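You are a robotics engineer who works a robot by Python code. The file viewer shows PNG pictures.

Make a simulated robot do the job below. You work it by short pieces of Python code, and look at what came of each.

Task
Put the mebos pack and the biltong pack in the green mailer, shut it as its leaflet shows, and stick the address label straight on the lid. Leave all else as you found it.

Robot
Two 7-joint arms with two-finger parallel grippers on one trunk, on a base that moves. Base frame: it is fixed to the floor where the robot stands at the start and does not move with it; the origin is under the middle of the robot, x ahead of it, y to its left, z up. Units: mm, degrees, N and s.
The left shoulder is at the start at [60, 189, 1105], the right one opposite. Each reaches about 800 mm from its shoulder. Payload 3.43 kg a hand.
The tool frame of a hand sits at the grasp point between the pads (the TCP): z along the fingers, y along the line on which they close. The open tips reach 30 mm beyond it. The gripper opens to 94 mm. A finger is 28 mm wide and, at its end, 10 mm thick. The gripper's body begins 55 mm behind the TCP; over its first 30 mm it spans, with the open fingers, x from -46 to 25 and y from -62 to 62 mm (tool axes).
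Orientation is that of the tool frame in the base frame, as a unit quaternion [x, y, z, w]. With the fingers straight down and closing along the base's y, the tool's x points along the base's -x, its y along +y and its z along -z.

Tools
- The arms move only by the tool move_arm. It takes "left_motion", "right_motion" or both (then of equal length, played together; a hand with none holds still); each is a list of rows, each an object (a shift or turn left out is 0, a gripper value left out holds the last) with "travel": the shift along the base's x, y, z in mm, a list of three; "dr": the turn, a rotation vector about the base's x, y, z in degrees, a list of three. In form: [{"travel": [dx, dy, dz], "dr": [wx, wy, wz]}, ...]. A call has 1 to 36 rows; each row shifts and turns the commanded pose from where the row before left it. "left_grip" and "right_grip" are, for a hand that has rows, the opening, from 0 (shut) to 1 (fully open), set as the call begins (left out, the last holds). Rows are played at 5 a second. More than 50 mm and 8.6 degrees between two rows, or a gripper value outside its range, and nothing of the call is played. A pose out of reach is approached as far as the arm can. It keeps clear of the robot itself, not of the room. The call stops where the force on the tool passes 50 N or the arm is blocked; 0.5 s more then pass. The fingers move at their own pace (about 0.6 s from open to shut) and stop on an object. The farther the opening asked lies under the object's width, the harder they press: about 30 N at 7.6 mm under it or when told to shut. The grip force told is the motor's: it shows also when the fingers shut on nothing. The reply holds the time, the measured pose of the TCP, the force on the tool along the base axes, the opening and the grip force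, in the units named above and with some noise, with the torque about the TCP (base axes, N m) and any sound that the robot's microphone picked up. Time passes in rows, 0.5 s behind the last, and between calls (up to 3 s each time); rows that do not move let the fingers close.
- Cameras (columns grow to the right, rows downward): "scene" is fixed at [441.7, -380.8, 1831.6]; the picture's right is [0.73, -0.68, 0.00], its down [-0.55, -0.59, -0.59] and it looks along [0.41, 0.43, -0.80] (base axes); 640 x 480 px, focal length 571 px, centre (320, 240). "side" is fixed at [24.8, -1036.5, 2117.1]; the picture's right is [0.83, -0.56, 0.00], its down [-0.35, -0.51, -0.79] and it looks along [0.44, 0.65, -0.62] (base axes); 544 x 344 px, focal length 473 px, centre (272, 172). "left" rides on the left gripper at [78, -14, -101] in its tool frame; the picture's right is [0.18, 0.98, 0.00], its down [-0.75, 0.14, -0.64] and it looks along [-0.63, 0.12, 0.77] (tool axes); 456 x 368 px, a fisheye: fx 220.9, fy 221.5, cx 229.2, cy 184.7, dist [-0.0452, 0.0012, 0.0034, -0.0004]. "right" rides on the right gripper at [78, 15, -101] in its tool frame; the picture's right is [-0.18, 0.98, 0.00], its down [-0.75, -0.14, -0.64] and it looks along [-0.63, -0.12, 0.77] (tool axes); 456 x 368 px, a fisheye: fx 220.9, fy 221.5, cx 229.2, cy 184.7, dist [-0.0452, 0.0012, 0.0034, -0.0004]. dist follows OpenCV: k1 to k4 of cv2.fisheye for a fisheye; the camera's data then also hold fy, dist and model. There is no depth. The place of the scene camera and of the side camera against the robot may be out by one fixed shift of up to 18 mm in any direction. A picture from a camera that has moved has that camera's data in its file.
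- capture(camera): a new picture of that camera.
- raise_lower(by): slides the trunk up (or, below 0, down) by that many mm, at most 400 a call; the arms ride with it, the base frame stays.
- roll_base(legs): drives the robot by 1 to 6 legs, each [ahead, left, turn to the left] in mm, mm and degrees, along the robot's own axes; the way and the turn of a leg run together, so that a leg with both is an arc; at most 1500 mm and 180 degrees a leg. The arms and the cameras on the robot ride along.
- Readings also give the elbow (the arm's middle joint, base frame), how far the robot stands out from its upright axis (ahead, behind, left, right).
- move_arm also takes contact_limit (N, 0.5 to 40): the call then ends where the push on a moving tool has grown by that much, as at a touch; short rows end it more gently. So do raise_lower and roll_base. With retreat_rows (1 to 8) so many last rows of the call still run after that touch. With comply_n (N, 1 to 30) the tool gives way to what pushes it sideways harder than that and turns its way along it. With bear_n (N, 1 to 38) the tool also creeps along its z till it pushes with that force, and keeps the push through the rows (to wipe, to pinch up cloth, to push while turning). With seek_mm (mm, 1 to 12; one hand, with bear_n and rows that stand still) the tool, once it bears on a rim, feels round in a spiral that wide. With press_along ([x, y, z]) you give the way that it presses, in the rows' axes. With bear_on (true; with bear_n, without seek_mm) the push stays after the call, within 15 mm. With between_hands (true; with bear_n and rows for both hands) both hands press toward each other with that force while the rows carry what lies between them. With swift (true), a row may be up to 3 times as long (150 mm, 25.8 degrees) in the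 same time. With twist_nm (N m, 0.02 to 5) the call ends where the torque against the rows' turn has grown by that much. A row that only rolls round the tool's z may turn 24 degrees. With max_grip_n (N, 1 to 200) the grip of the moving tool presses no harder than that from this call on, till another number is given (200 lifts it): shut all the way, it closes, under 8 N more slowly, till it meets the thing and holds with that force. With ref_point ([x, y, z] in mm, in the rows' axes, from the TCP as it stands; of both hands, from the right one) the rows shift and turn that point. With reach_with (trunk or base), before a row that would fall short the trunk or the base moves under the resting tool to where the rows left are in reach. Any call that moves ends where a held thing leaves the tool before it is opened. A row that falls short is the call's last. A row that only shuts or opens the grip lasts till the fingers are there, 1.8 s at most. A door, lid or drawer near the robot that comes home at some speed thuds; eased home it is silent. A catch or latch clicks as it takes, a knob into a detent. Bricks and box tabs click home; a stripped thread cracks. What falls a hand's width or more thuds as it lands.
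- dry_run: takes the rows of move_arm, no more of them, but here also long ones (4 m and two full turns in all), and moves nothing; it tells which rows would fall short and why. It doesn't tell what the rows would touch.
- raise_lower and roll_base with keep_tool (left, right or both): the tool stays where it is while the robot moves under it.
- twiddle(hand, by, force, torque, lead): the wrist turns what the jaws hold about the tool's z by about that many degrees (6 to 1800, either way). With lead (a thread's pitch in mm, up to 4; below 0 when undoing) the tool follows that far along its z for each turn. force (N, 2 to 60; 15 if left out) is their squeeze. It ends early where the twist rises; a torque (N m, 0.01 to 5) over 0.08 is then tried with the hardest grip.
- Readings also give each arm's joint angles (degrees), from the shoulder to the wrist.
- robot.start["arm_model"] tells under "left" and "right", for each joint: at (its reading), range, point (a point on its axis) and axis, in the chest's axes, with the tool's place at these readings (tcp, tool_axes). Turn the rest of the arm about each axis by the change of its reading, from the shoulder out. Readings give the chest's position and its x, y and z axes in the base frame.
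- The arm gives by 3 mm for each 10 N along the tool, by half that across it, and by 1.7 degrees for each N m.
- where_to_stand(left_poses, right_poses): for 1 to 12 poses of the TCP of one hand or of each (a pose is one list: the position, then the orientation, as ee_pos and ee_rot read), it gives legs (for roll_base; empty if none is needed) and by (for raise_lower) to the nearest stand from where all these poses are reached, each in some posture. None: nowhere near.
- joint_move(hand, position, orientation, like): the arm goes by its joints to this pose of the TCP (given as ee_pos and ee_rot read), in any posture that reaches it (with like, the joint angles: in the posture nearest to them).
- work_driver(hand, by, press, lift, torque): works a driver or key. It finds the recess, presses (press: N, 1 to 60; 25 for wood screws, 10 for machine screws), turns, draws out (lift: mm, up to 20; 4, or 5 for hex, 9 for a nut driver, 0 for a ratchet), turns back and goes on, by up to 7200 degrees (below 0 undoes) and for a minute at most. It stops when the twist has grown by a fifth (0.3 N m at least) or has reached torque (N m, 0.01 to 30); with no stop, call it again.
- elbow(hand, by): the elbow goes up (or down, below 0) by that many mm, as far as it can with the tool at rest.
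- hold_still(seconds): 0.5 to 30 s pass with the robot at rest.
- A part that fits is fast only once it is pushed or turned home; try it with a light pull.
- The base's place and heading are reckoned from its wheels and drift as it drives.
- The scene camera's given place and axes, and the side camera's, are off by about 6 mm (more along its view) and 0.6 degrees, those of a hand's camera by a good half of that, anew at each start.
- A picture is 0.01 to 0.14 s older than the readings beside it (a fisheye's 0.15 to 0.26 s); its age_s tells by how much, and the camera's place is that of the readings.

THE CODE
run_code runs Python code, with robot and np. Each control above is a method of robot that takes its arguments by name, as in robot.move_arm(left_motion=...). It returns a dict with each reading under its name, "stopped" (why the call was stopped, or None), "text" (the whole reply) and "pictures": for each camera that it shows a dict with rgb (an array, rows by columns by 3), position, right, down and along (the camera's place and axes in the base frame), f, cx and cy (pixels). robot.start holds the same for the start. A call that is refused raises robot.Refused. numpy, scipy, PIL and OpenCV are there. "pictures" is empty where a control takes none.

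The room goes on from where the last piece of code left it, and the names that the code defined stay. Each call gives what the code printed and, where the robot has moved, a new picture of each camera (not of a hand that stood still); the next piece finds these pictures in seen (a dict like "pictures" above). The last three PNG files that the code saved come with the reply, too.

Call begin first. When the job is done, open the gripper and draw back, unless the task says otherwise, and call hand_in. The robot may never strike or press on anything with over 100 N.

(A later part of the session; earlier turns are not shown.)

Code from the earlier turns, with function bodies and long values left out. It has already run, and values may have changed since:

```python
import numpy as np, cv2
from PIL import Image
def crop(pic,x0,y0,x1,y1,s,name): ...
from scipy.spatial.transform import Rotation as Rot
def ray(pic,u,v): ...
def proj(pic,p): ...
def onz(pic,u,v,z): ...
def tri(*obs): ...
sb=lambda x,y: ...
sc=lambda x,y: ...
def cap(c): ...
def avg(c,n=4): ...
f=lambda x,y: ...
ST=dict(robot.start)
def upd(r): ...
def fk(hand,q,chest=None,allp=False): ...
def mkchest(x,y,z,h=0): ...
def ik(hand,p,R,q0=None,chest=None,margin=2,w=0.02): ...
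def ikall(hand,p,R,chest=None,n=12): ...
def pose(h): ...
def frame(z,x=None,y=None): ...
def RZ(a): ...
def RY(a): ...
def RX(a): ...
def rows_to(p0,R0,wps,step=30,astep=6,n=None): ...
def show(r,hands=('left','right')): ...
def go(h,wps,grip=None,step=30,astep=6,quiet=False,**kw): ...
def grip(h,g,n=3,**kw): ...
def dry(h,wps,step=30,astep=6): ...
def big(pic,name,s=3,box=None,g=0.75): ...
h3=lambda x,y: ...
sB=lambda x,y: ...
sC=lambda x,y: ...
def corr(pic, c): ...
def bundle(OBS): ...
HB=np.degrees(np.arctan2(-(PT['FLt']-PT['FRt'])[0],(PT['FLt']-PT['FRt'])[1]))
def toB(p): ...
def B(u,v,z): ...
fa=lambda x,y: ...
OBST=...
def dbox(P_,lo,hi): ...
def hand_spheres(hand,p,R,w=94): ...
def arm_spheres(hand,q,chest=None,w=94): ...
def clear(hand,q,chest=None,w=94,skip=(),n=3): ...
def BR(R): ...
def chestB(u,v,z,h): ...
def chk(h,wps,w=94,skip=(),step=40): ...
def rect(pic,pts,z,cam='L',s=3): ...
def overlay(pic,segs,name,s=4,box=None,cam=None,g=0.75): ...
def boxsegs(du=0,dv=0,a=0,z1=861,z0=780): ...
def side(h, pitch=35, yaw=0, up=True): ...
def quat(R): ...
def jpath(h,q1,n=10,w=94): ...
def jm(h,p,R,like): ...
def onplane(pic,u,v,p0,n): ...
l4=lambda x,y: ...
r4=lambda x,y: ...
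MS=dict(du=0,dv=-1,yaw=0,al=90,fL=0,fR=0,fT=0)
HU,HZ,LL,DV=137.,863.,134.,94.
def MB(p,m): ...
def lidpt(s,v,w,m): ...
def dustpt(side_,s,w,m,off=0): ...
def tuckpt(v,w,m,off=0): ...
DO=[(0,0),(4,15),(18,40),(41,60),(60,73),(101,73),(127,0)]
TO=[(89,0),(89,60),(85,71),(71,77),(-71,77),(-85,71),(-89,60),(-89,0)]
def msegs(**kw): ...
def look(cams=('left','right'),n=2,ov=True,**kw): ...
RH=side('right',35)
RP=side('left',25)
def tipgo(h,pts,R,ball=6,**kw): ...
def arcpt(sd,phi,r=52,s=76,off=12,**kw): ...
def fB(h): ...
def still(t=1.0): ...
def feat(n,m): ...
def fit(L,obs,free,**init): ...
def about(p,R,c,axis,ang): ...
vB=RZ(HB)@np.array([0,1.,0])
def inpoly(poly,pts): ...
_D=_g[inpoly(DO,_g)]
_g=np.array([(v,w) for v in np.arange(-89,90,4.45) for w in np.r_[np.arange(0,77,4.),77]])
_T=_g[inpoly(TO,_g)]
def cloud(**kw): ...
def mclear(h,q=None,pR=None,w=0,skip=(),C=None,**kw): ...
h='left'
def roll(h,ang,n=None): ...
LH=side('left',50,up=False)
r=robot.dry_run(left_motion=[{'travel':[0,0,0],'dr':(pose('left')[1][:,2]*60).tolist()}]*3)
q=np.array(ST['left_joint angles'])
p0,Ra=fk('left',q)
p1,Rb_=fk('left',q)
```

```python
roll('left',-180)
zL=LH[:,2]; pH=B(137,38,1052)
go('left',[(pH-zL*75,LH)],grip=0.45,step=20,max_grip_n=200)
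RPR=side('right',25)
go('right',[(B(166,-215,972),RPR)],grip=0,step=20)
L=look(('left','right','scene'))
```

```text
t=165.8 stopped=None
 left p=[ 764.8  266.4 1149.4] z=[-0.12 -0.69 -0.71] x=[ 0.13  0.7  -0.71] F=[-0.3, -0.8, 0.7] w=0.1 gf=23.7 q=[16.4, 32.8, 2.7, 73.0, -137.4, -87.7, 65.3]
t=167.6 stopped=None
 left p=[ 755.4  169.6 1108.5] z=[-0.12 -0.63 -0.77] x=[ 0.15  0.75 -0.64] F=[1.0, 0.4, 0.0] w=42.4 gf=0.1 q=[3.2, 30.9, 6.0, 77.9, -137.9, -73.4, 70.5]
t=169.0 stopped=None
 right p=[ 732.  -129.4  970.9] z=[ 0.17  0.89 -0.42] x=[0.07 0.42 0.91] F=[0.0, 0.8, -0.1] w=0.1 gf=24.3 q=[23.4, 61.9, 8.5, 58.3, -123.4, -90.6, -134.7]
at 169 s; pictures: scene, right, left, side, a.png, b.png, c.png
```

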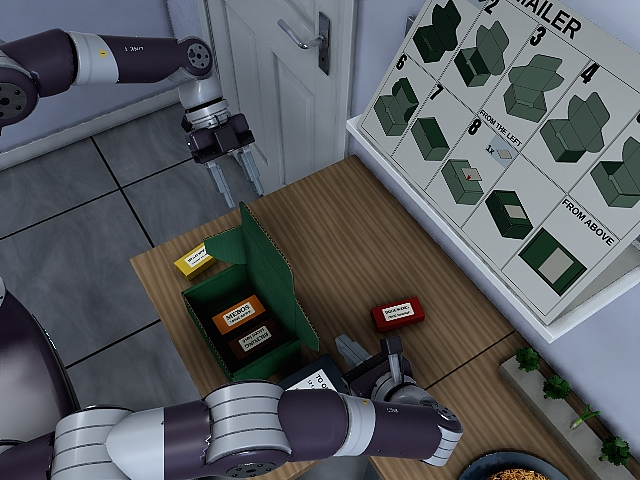

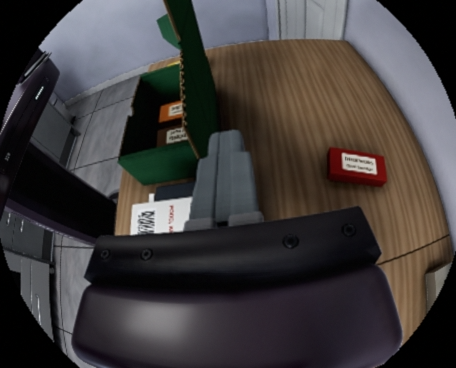

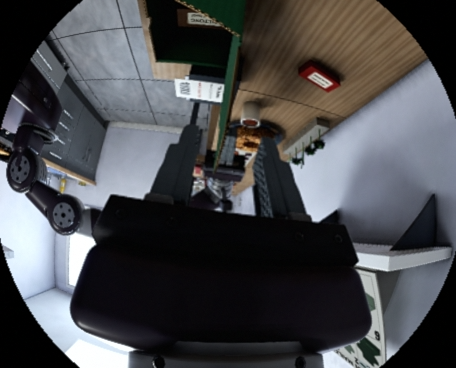

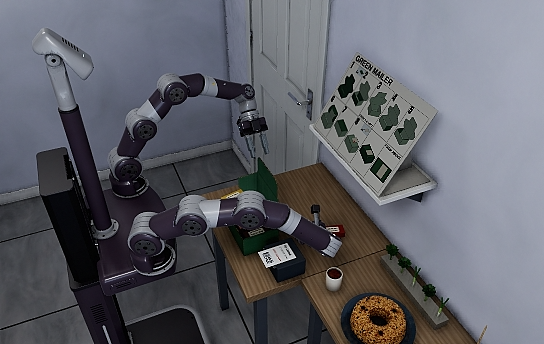

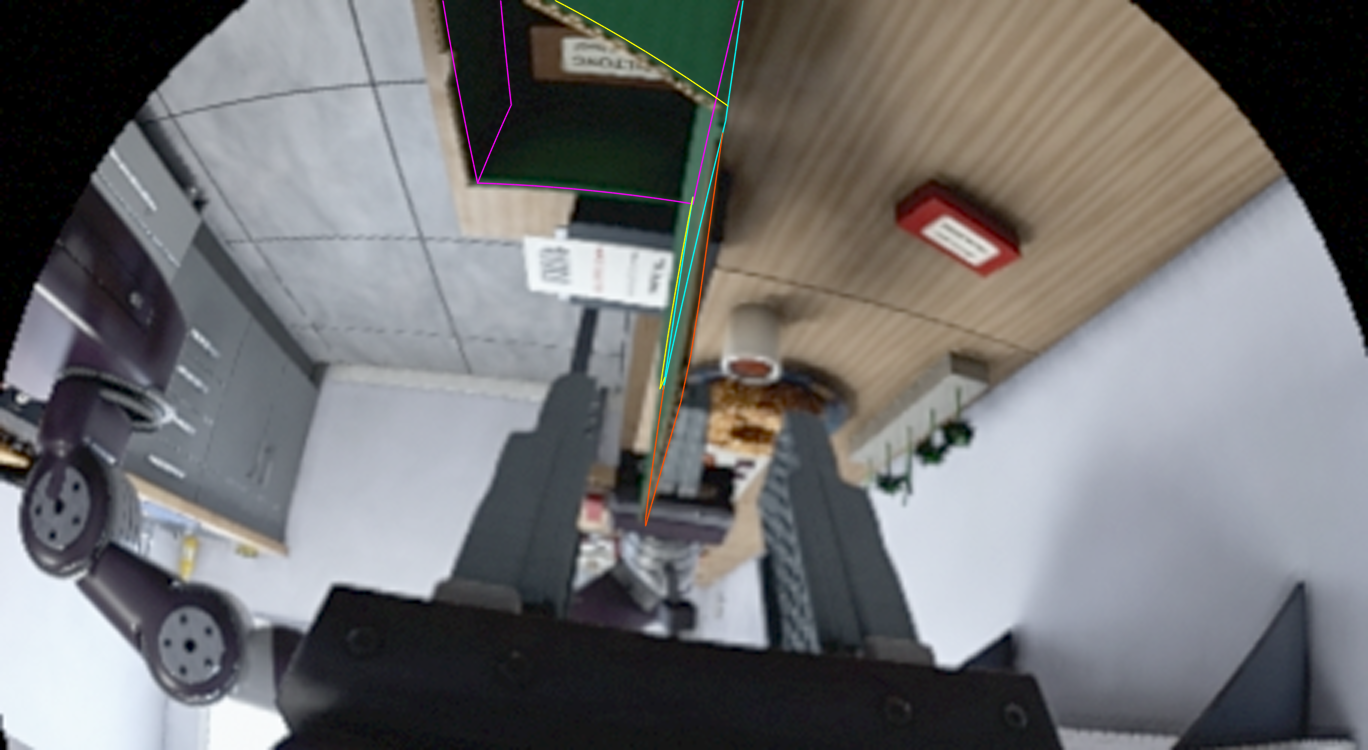

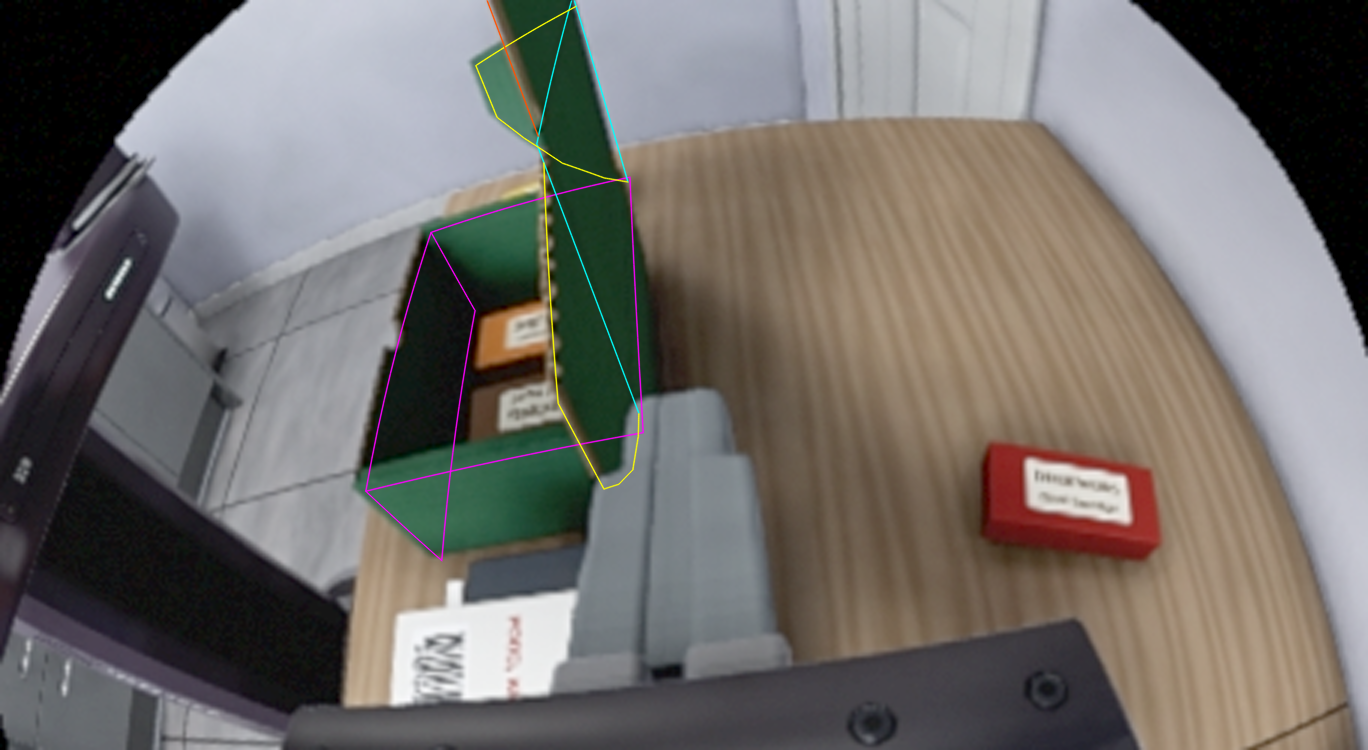

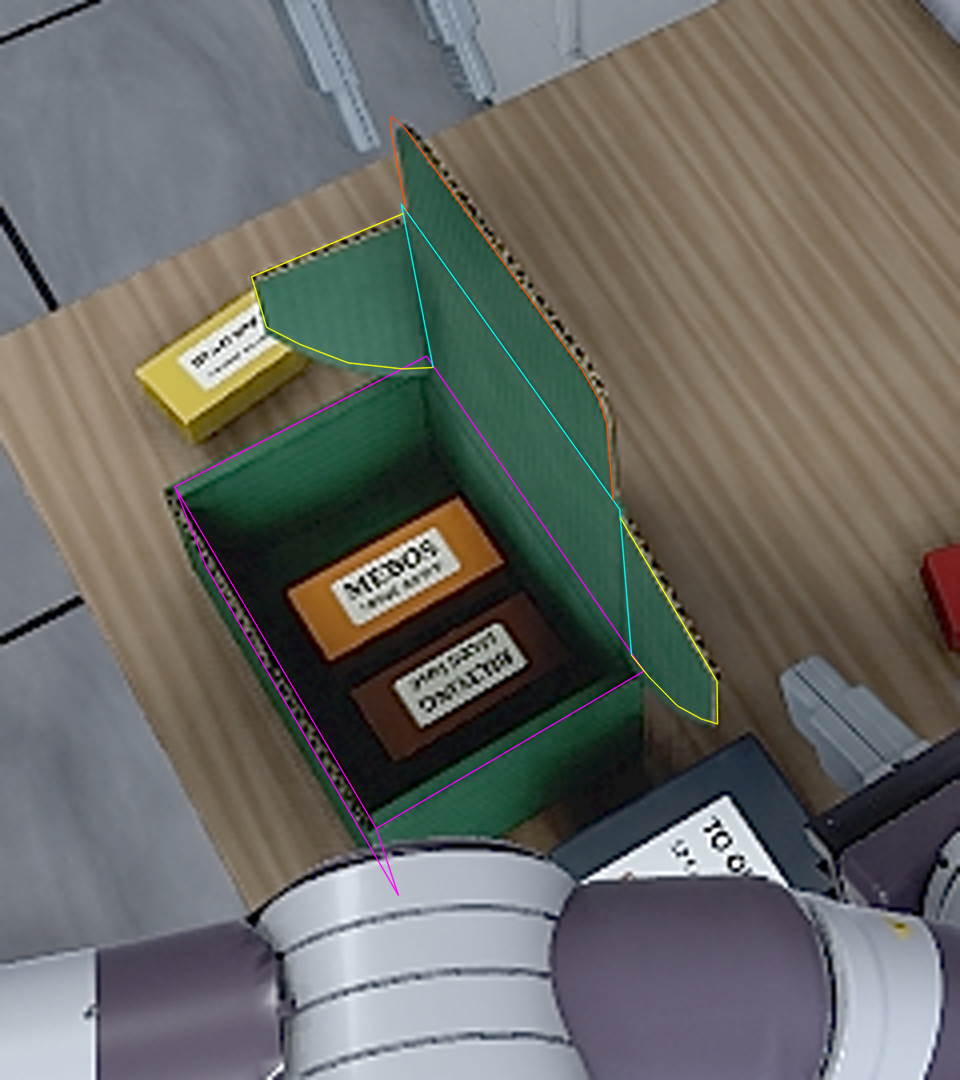

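```python
MS.update(du=-2.5,dv=-2.5,yaw=0.3)
pH=B(136,38,1052)
go('left',[(pH,LH)],grip=0.3,step=10)
grip('left',0.12,n=3); grip('left',0,n=6); still(1.5)
tipgo('right',[arcpt(-1,0,off=24)],RPR,step=12)
for a in ([0,10,20],[30,40,50],[60,70,80]):
    r=tipgo('right',[arcpt(-1,k,r=54) for k in a],RPR,step=4,contact_limit=8,quiet=True); print(a,r['stopped']); still(1)
    if r['stopped']: break
L=look(('left','right','scene'),fR=80)
```

```text
t=171.2 stopped=None
 left p=[ 747.8  123.4 1052.4] z=[-0.12 -0.63 -0.77] x=[ 0.13  0.75 -0.64] F=[-1.6, -0.2, 0.3] w=28.6 gf=0.1 q=[-2.6, 32.8, 10.2, 81.0, -133.9, -63.1, 68.0]
t=172.1 stopped=None
 left p=[ 747.7  123.6 1052.6] z=[-0.12 -0.63 -0.77] x=[ 0.14  0.76 -0.64] F=[-0.3, 0.0, 0.5] w=11.4 gf=0.0 q=[-2.6, 32.8, 10.2, 81.0, -134.0, -63.1, 68.1]
t=173.7 stopped=None
 left p=[ 747.9  123.4 1052.6] z=[-0.12 -0.63 -0.77] x=[ 0.13  0.75 -0.64] F=[0.0, 0.9, 0.7] w=6.7 gf=30.1 q=[-2.6, 32.9, 10.1, 80.9, -134.1, -63.2, 68.4]
   F(u,v,z) L [-0.55  0.21 -0.1 ] R [-0.27  0.36  0.8 ] []
t=176.7 stopped=None
 right p=[732.6 -83.7 949.4] z=[ 0.17  0.89 -0.42] x=[0.07 0.41 0.91] F=[0.7, 0.1, -0.1] w=0.1 gf=23.4 q=[19.2, 58.8, 12.7, 64.0, -120.5, -84.5, -138.6]
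[0, 10, 20] None
   F(u,v,z) L [-2.09 -1.91 -0.3 ] R [ 1.53  1.09 -0.1 ] []
[30, 40, 50] None
   F(u,v,z) L [-1.82  1.09  0.2 ] R [2.53 0.05 0.2 ] []
[60, 70, 80] None
   F(u,v,z) L [-1.01  1.65 -0.1 ] R [ 1.37 -1.38 -0.3 ] []
at 187 s; pictures: scene, right, left, side, a.png, b.png, c.png
```

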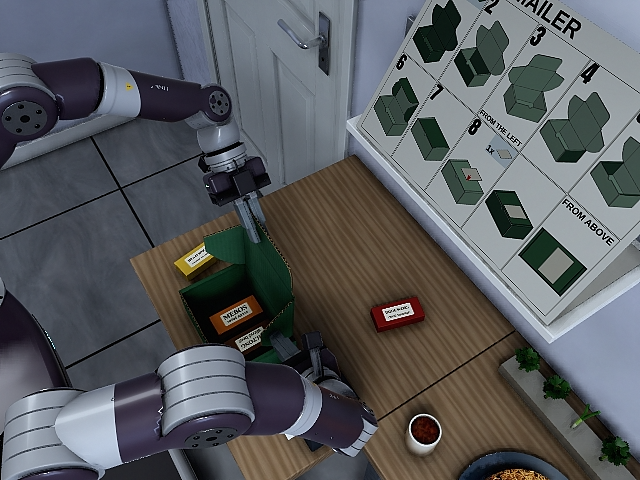

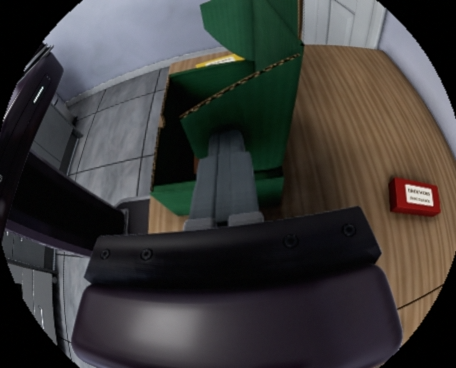

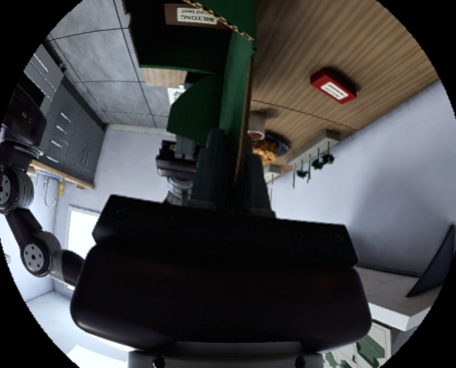

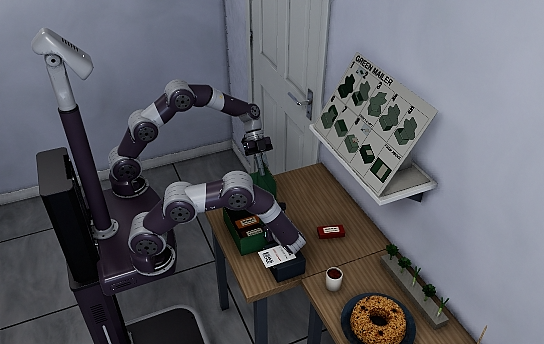

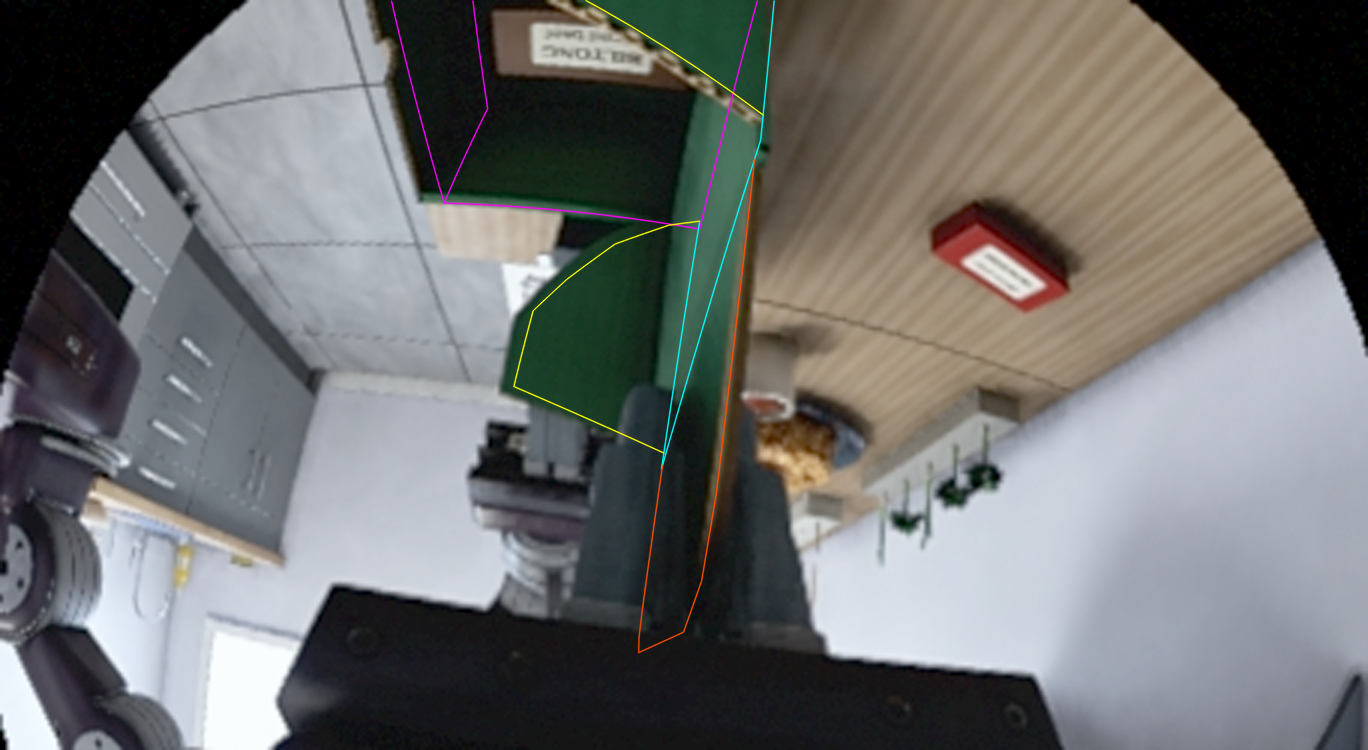

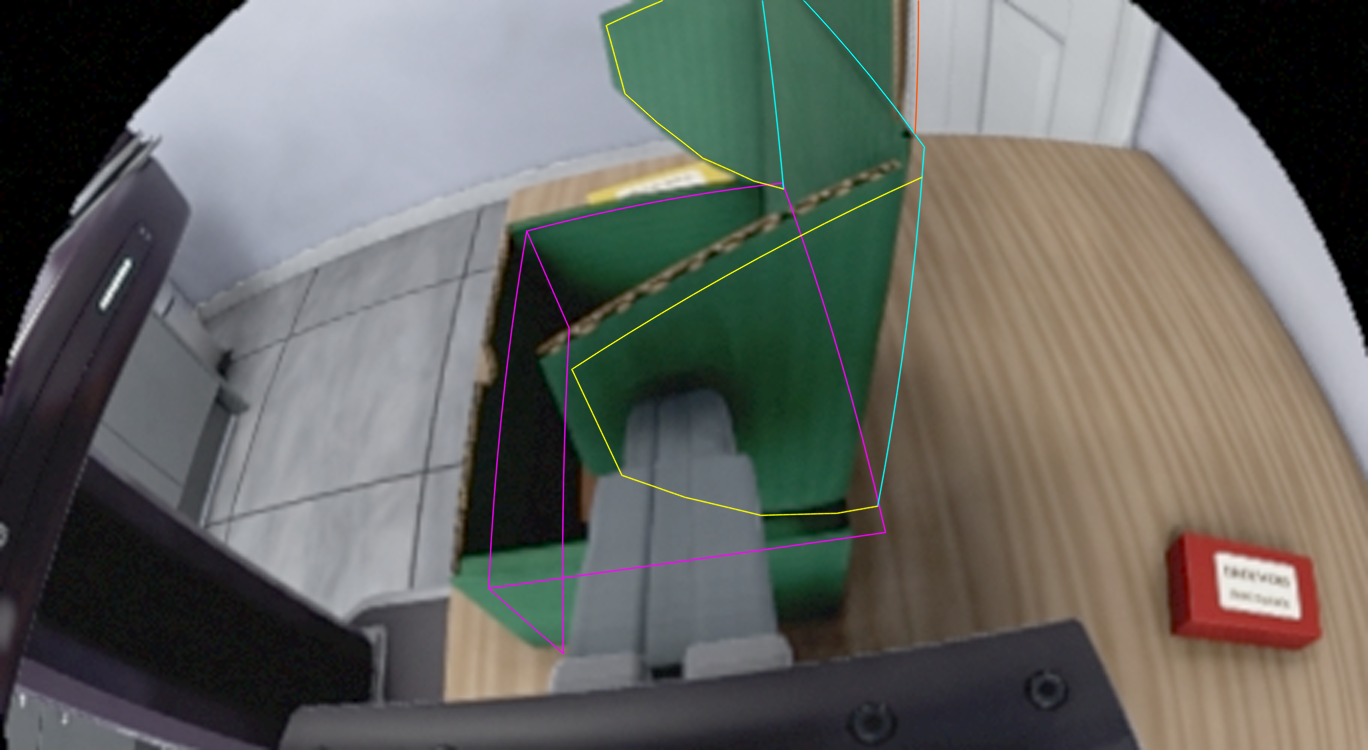

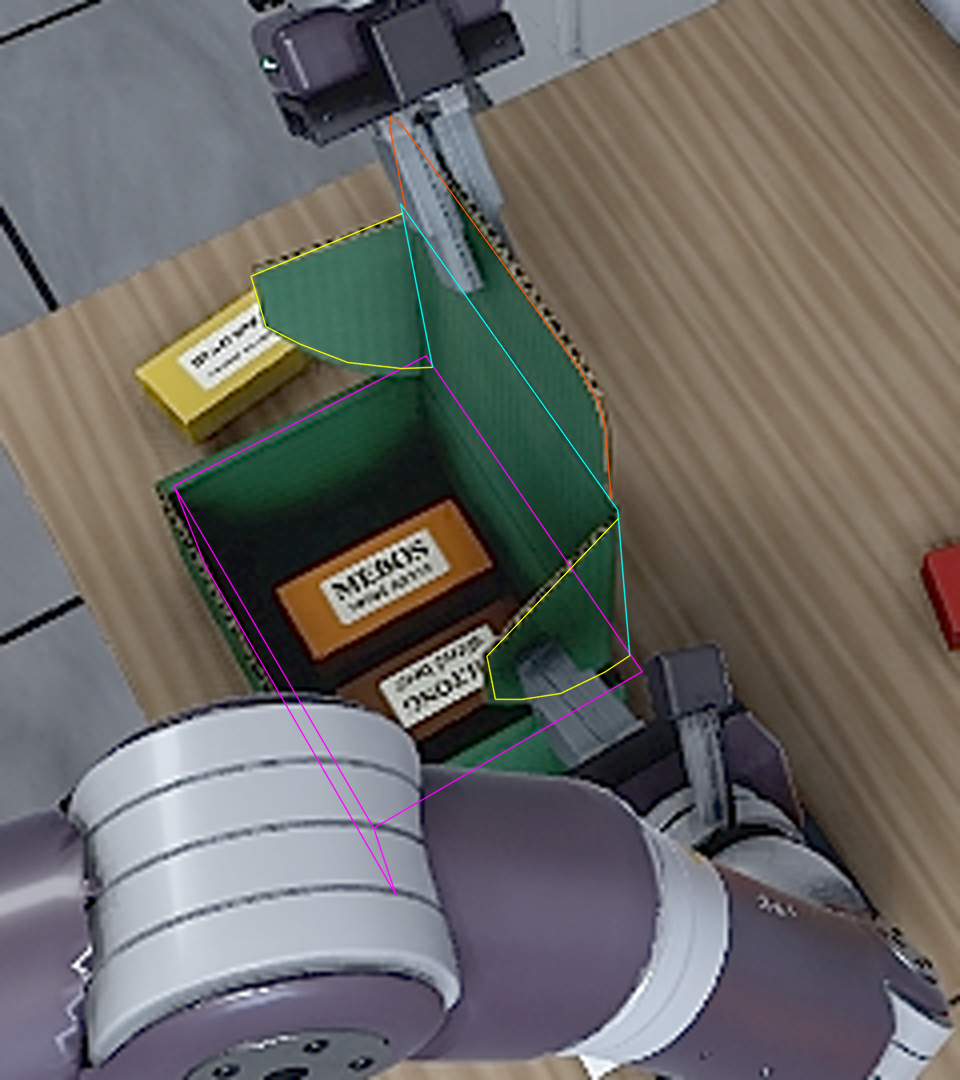

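```python
o=fit(L,[('scene','FLt',(155,487)),('scene','dL',(252,270)),('scene','dR',(488,650)),('left','FRt',(420,203)),('left','dR',(502,389)),('right','FRt',(453,580)),('right','FLt',(510,230)),('right','dR',(540,350)),('right','dR0',(901,163)),('right','dL',(600,17))],['du','dv','yaw','al','fR','fL'],fR=80)
MS.update({k:o[k] for k in ('du','dv','yaw','al')})
r=tipgo('right',[arcpt(-1,k,r=52) for k in (84,90,96)],RPR,step=4,contact_limit=8,quiet=True); still(1.5)
L=look(('right','scene'),fR=100)
import shutil; shutil.copy('a.png','c.png')
r=tipgo('right',[arcpt(-1,k,r=rr,off=of) for k,rr,of in [(85,52,14),(70,52,16),(55,52,20),(45,55,45)]],RPR,step=6,quiet=True); still(1.5)
L=look(('right','scene'),fR=70)
Image.open('c.png').save('c.png')
```

```text
{'du': -13.8, 'dv': 1.7, 'yaw': -0.8, 'al': 94.6, 'fR': 78.0, 'fL': 72.9} [1.  2.  3.6 2.3 1.7 1.5 0.5 0.6 2.8 0.4]
   F(u,v,z) L [-0.82  1.17 -1.1 ] R [ 0.22 -1.79  0.7 ] []
   F(u,v,z) L [-0.82  1.17 -0.2 ] R [0.49 0.09 0.3 ] []
at 195 s; pictures: scene, right, side, a.png, b.png, c.png
```

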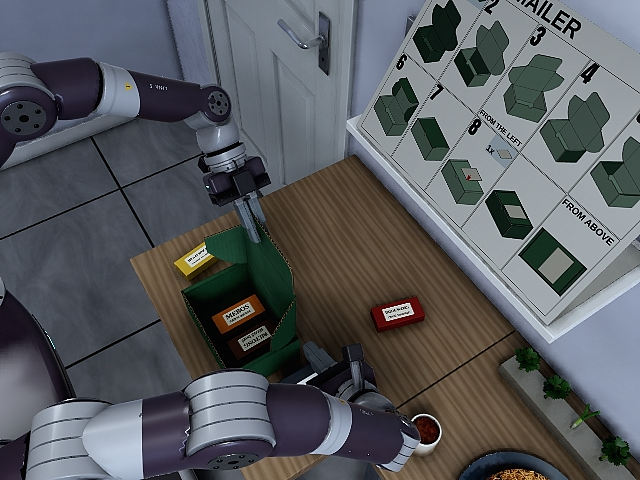

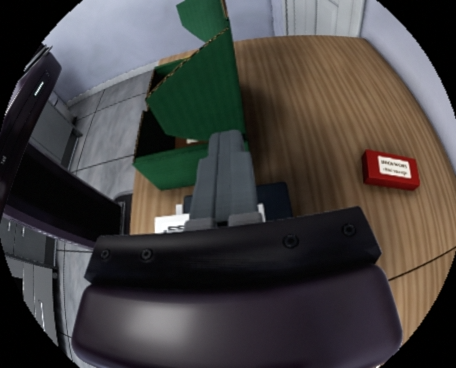

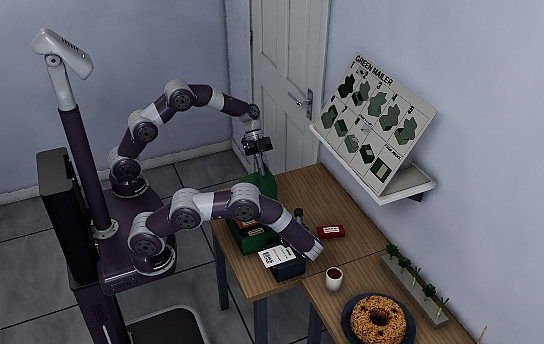

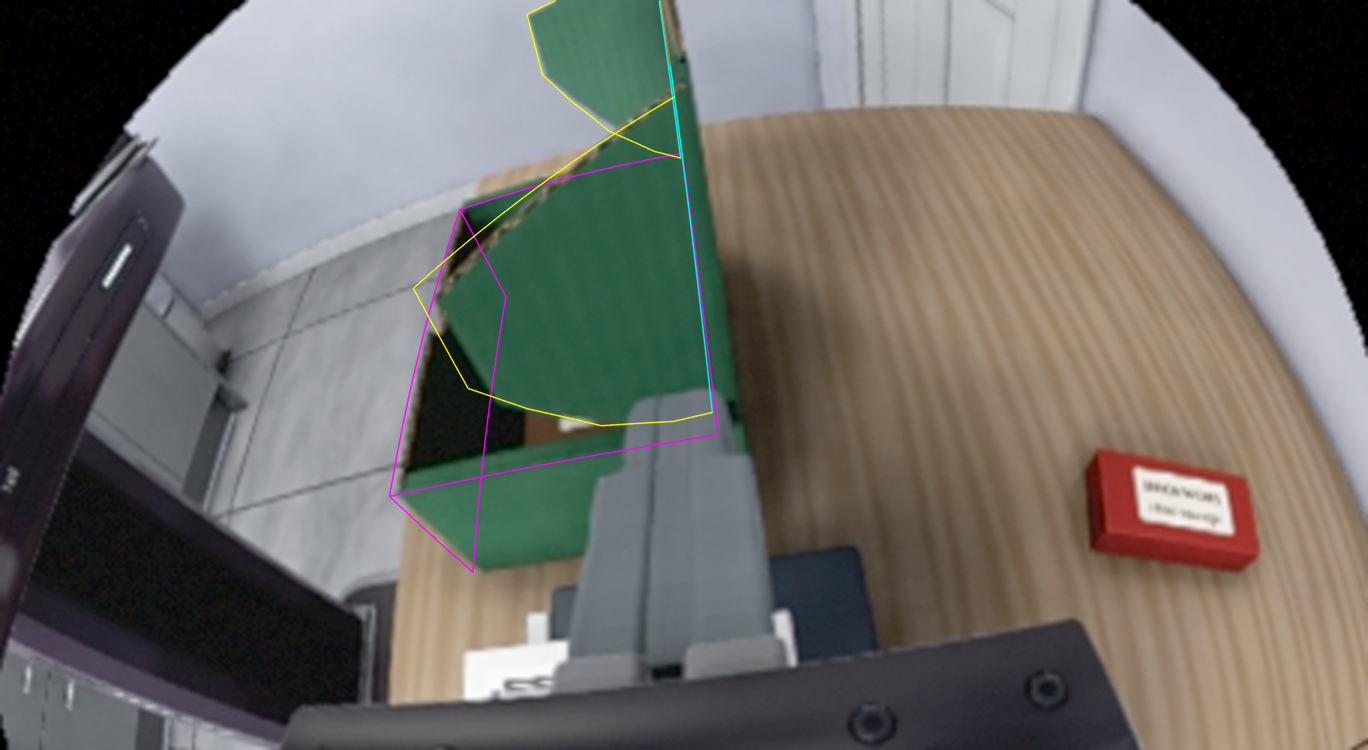

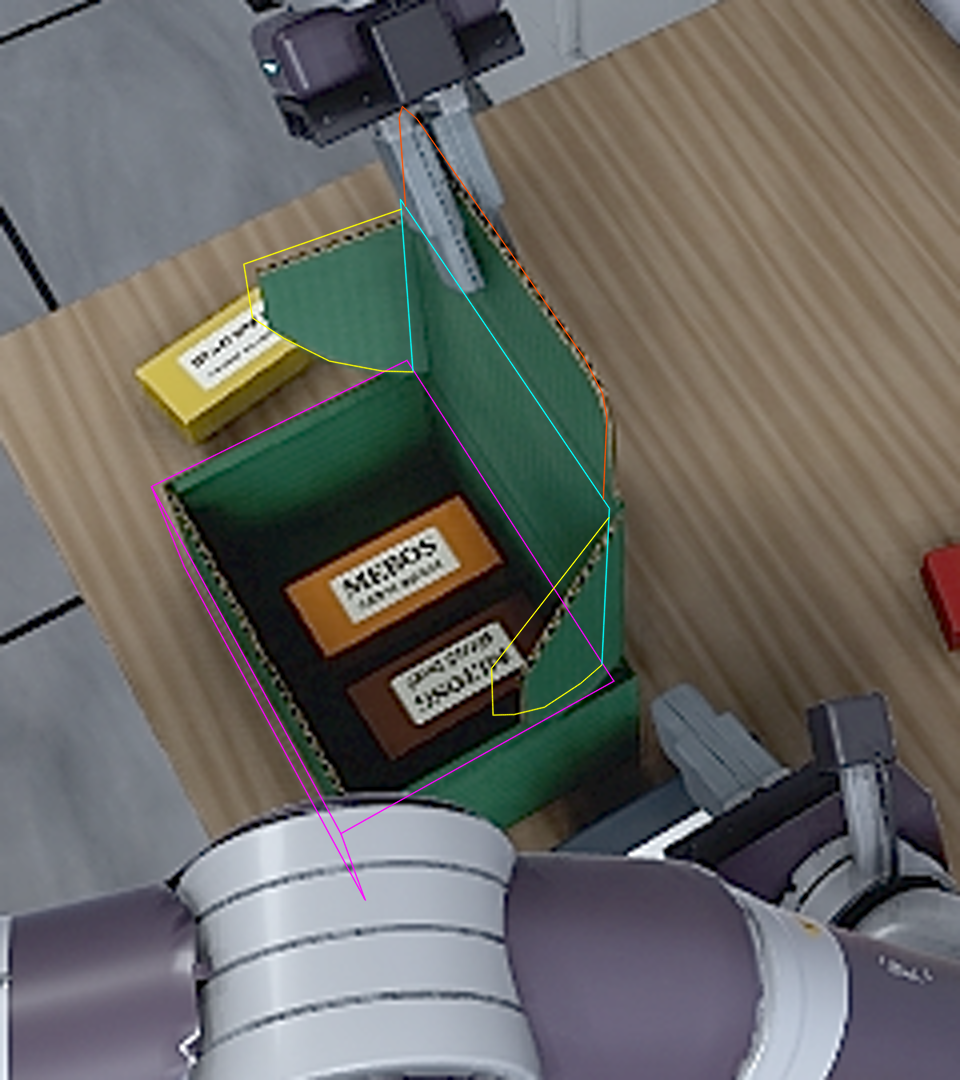

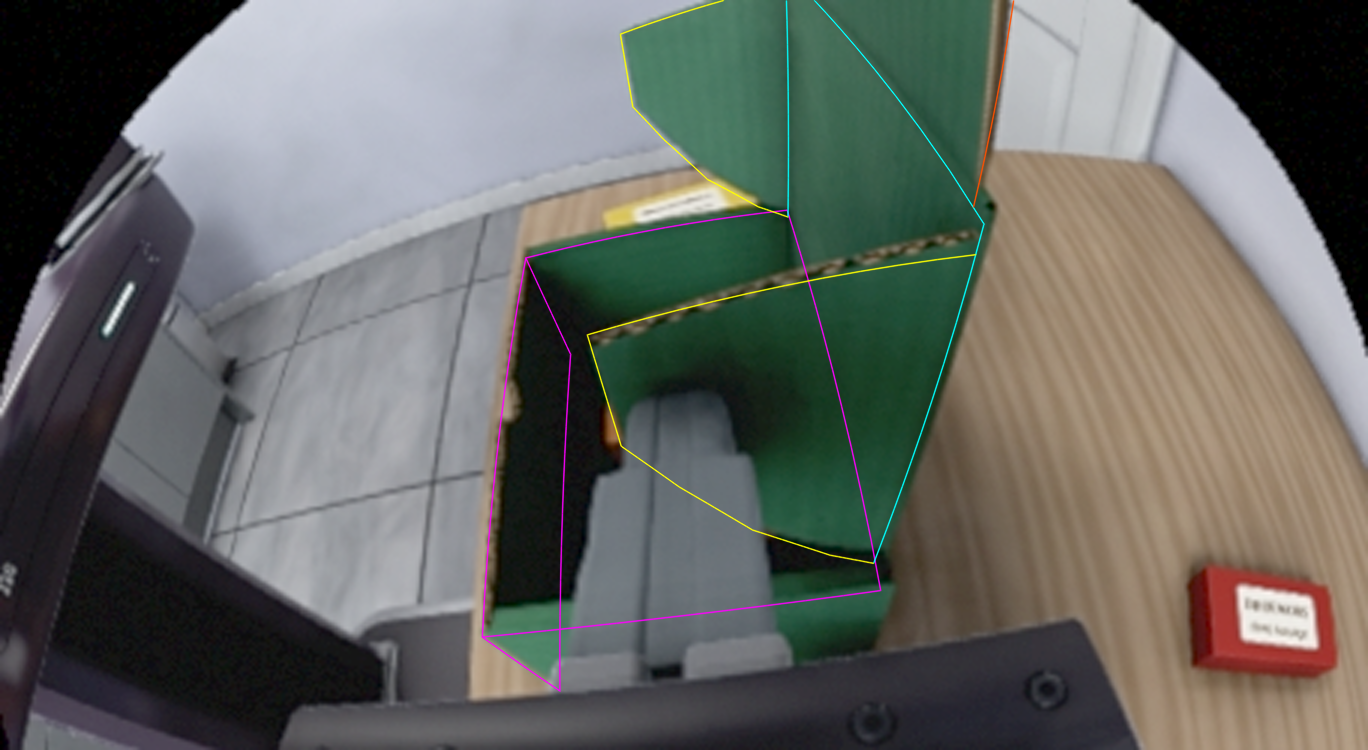

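```python
o=fit(L,[('scene','FLt',(163,485)),('scene','dL',(258,270)),('scene','dR',(527,668)),('right','FRt',(401,497)),('right','FLt',(460,205)),('right','dR',(440,292)),('right','dR0',(685,88)),('right','dL',(532,12)),('right','FRb',(485,571))],['du','dv','yaw','al','fR','fL'],fR=65)
MS.update(o)
go('right',(B(60,-260,1000),RPR),step=25,quiet=True)
p0,Rl0=pose('left'); cT=B(toB(p0)[0],0,997)
wp=[about(p0,Rl0,cT,-vB,a) for a in range(10,101,10)]
dry('left',wp); chk('left',wp,6)
dz=-0.7; ang=0
def tuckto(a):
    global dz,ang
    pp,RR=about(p0,Rl0,cT,-vB,a); r=go('left',(pp+[0,0,dz],RR),astep=2.5,quiet=True,contact_limit=10); ang=a
    still(0.8); fz=fB('left')[2]; print(a,r['stopped'],round(dz,1),ST['left_joint angles'])
    dz+=float(np.clip((fz-3)*0.2,-0.8,1.5)); return r
for a in (0,10,20,30,40,50):
    if tuckto(a)['stopped']: break
L=look(('left','right','scene'),fT=ang)
```

```text
{'du': -8.5, 'dv': 1.9, 'yaw': -0.3, 'al': 94.4, 'fR': 64.5, 'fL': 73.6} [1.1 1.7 2.4 1.  2.1 1.1 4.3 1.2 0.7]
every row is in reach
worst (124, 'yellow', 'hand', array([ 83.,  39., 988.])) end q [ -4.7   5.7  87.8  75.4 -35.4 -88.5 -89.9]
   F(u,v,z) L [-0.34  0.75  2.3 ] R [-1.   -0.08  0.6 ] []
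0 None -0.7 [-2.5, 33.1, 10.1, 80.6, -134.1, -63.4, 68.3]
   F(u,v,z) L [-0.63 -1.03  6.  ] R [-0.33  0.14 -0.3 ] []
10 None -0.8 [-2.7, 25.0, 14.6, 89.4, -127.3, -52.9, 55.5]
   F(u,v,z) L [-1.32  1.69  8.1 ] R [ 0.09 -0.49 -0.5 ] []
20 None -0.2 [-3.0, 17.8, 20.2, 96.2, -116.5, -44.5, 38.1]
   F(u,v,z) L [-1.62 -1.72  9.9 ] R [ 0.52  0.5  -0.4 ] []
30 None 0.8 [-3.1, 11.6, 27.9, 100.8, -99.3, -39.0, 15.0]
   F(u,v,z) L [-1.88 -1.97  7.9 ] R [-0.49 -0.09 -0.1 ] []
40 None 2.2 [-3.3, 4.9, 37.9, 101.8, -82.5, -38.3, -6.8]
   F(u,v,z) L [-1.44  0.65  2.8 ] R [-0.39 -1.19  0.1 ] []
50 None 3.1 [-3.6, -1.6, 49.6, 101.3, -65.2, -41.9, -29.4]
at 209 s; pictures: scene, right, left, side, a.png, b.png, c.png
```

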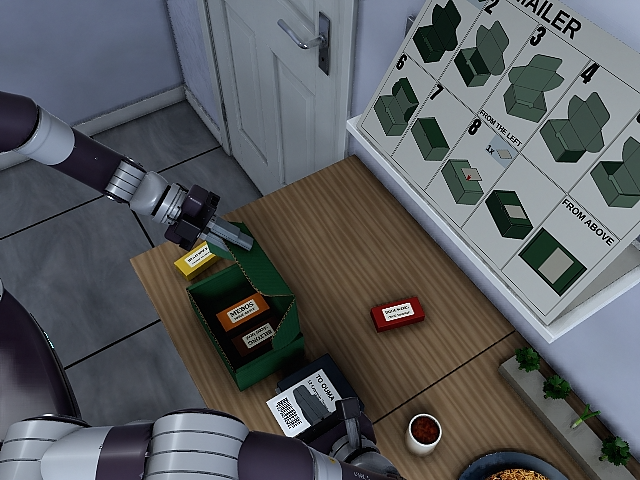

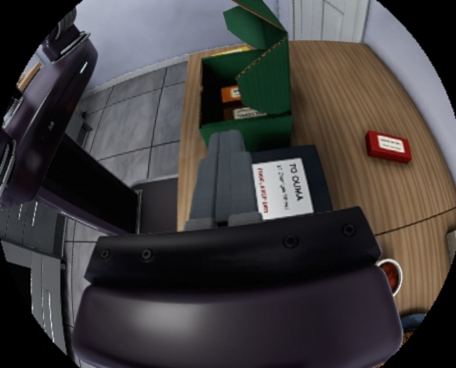

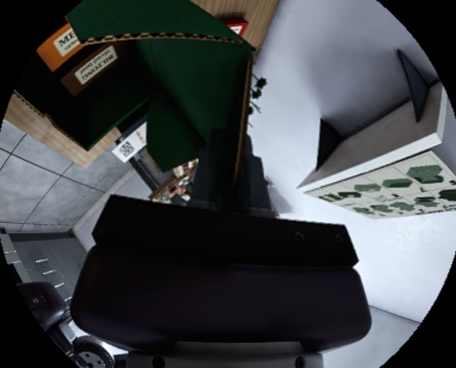

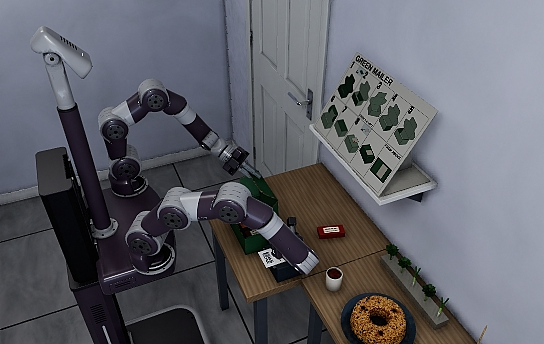

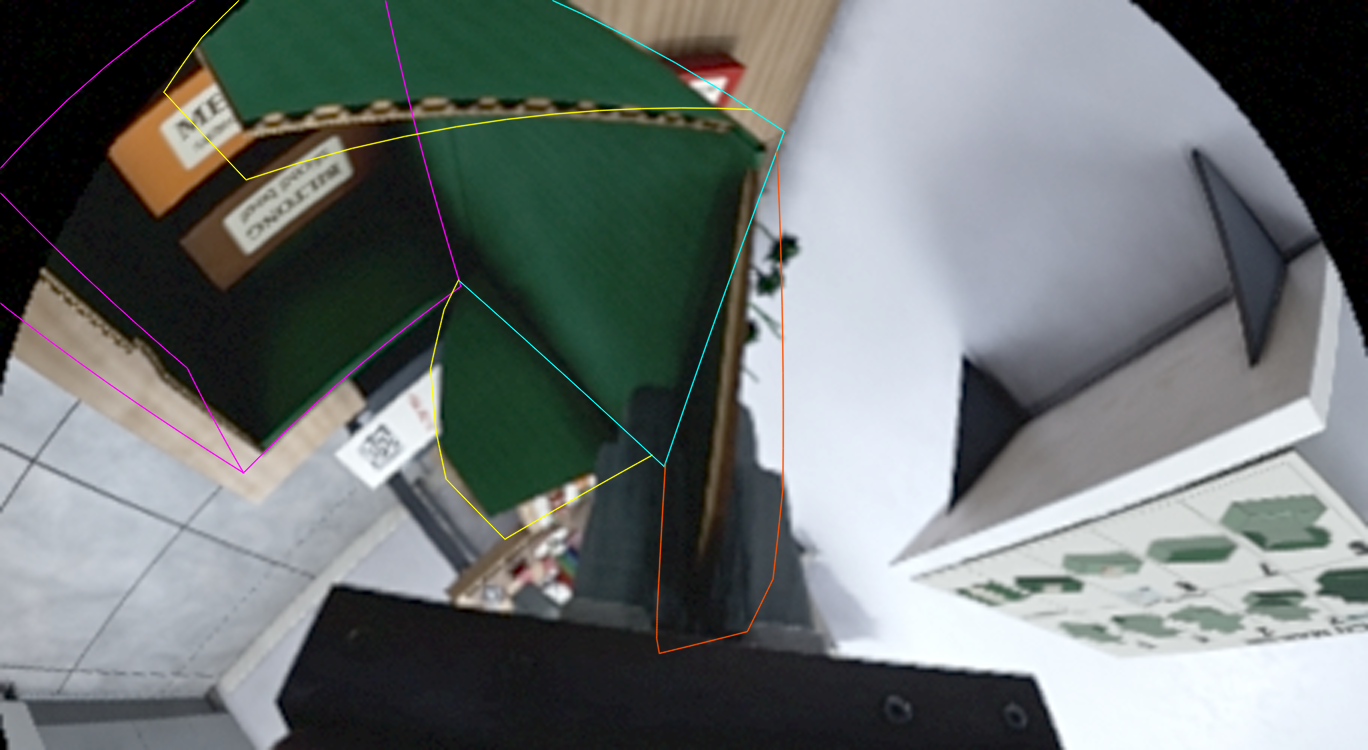

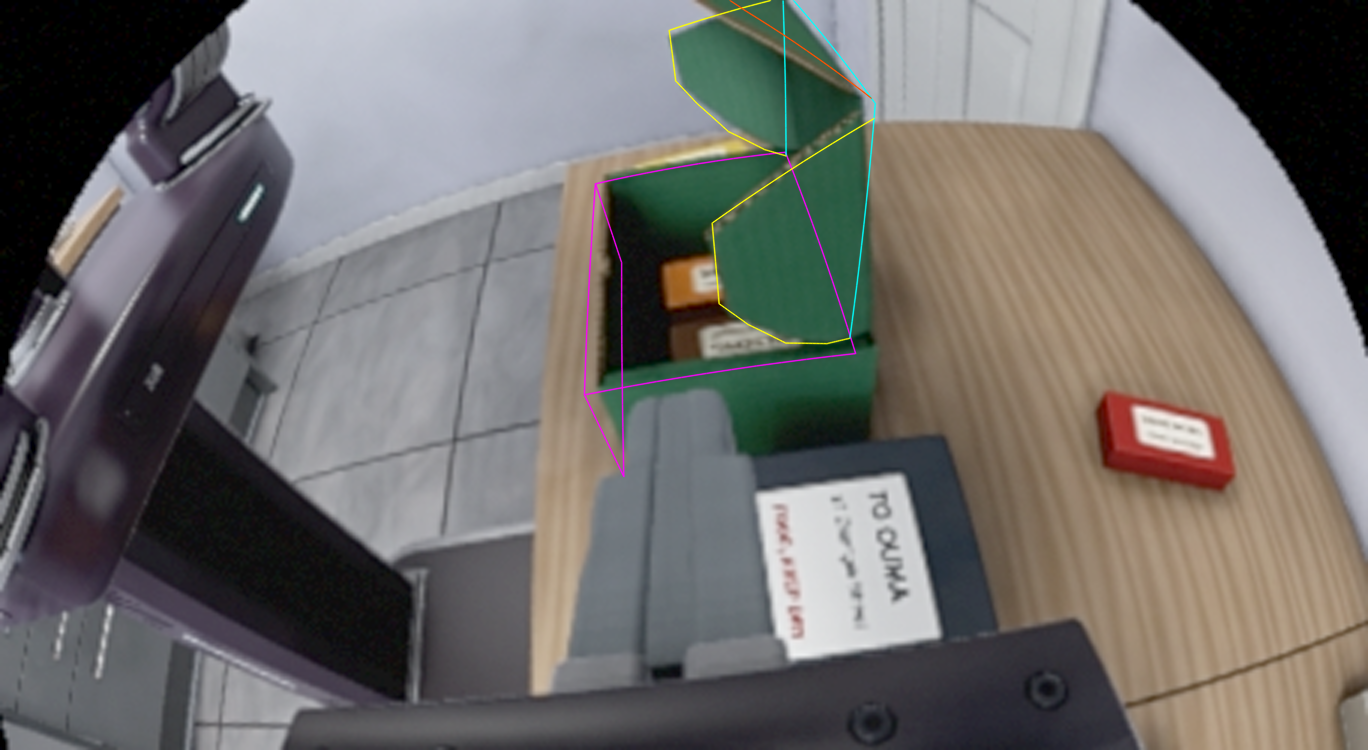

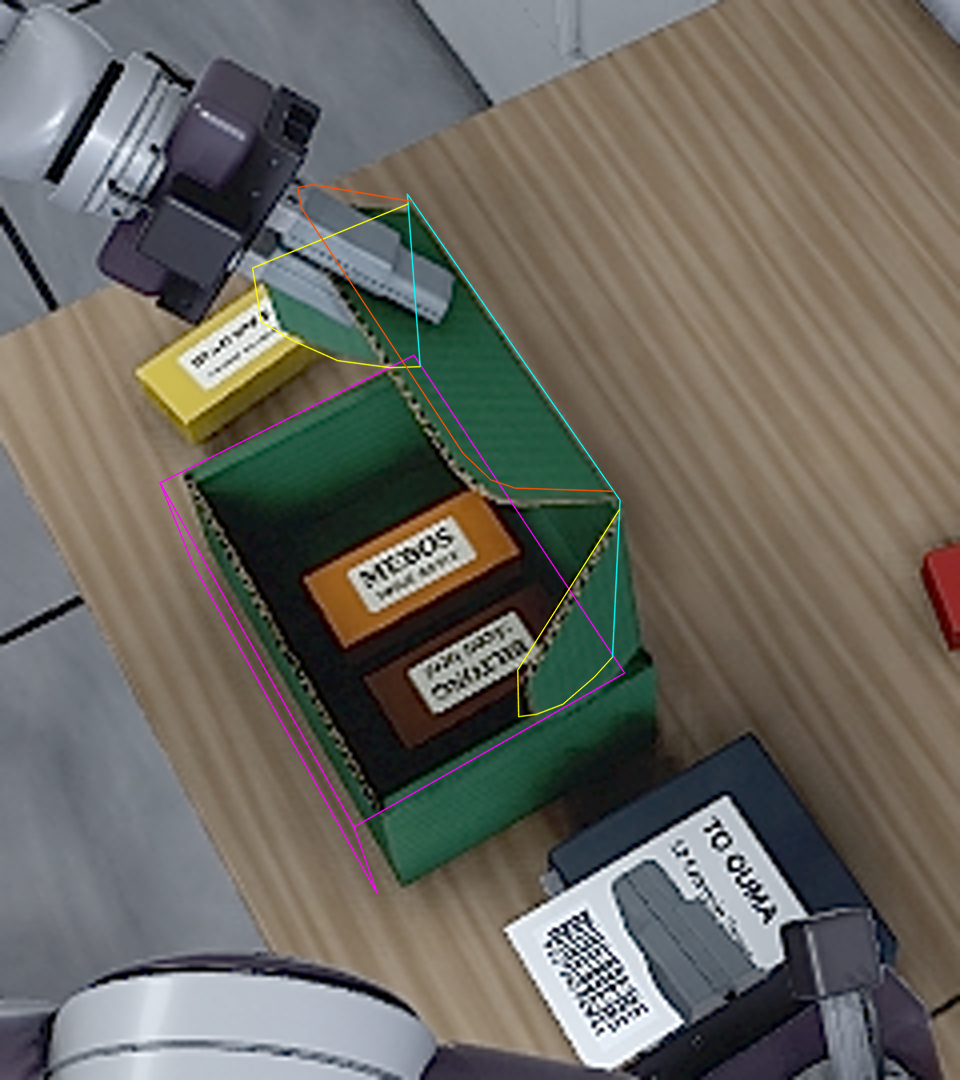

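```python
for a in (60,70,80,90,100):
    if tuckto(a)['stopped']: break
L=look(('left','right','scene'),fT=ang-4,al=86,du=7)
```

```text
F(u,v,z) L [-0.95 -0.38  0.6 ] R [ 0.05 -0.3  -0.3 ] []
60 None 3.1 [-4.4, -6.0, 59.4, 100.5, -51.7, -48.6, -47.6]
   F(u,v,z) L [-0.4  -0.58 -0.2 ] R [ 0.55  0.3  -1.3 ] []
70 None 2.6 [-4.2, -6.5, 67.5, 98.4, -43.4, -58.8, -62.2]
   F(u,v,z) L [-0.46  0.83 -0.2 ] R [-0.54  0.72  0.3 ] []
80 None 2.0 [-4.1, -2.0, 73.6, 93.9, -39.0, -70.7, -74.3]
   F(u,v,z) L [0.28 0.15 0.7 ] R [0.3  0.05 0.3 ] []
90 None 1.3 [-4.9, 2.7, 79.5, 87.7, -35.3, -81.3, -84.2]
   F(u,v,z) L [ 0.27 -1.48  0.9 ] R [-1.   -0.08  0.  ] []
100 None 0.9 [-4.2, 9.9, 83.3, 78.7, -36.0, -90.9, -91.6]
at 220 s; pictures: scene, left, side, a.png, b.png, c.png
```

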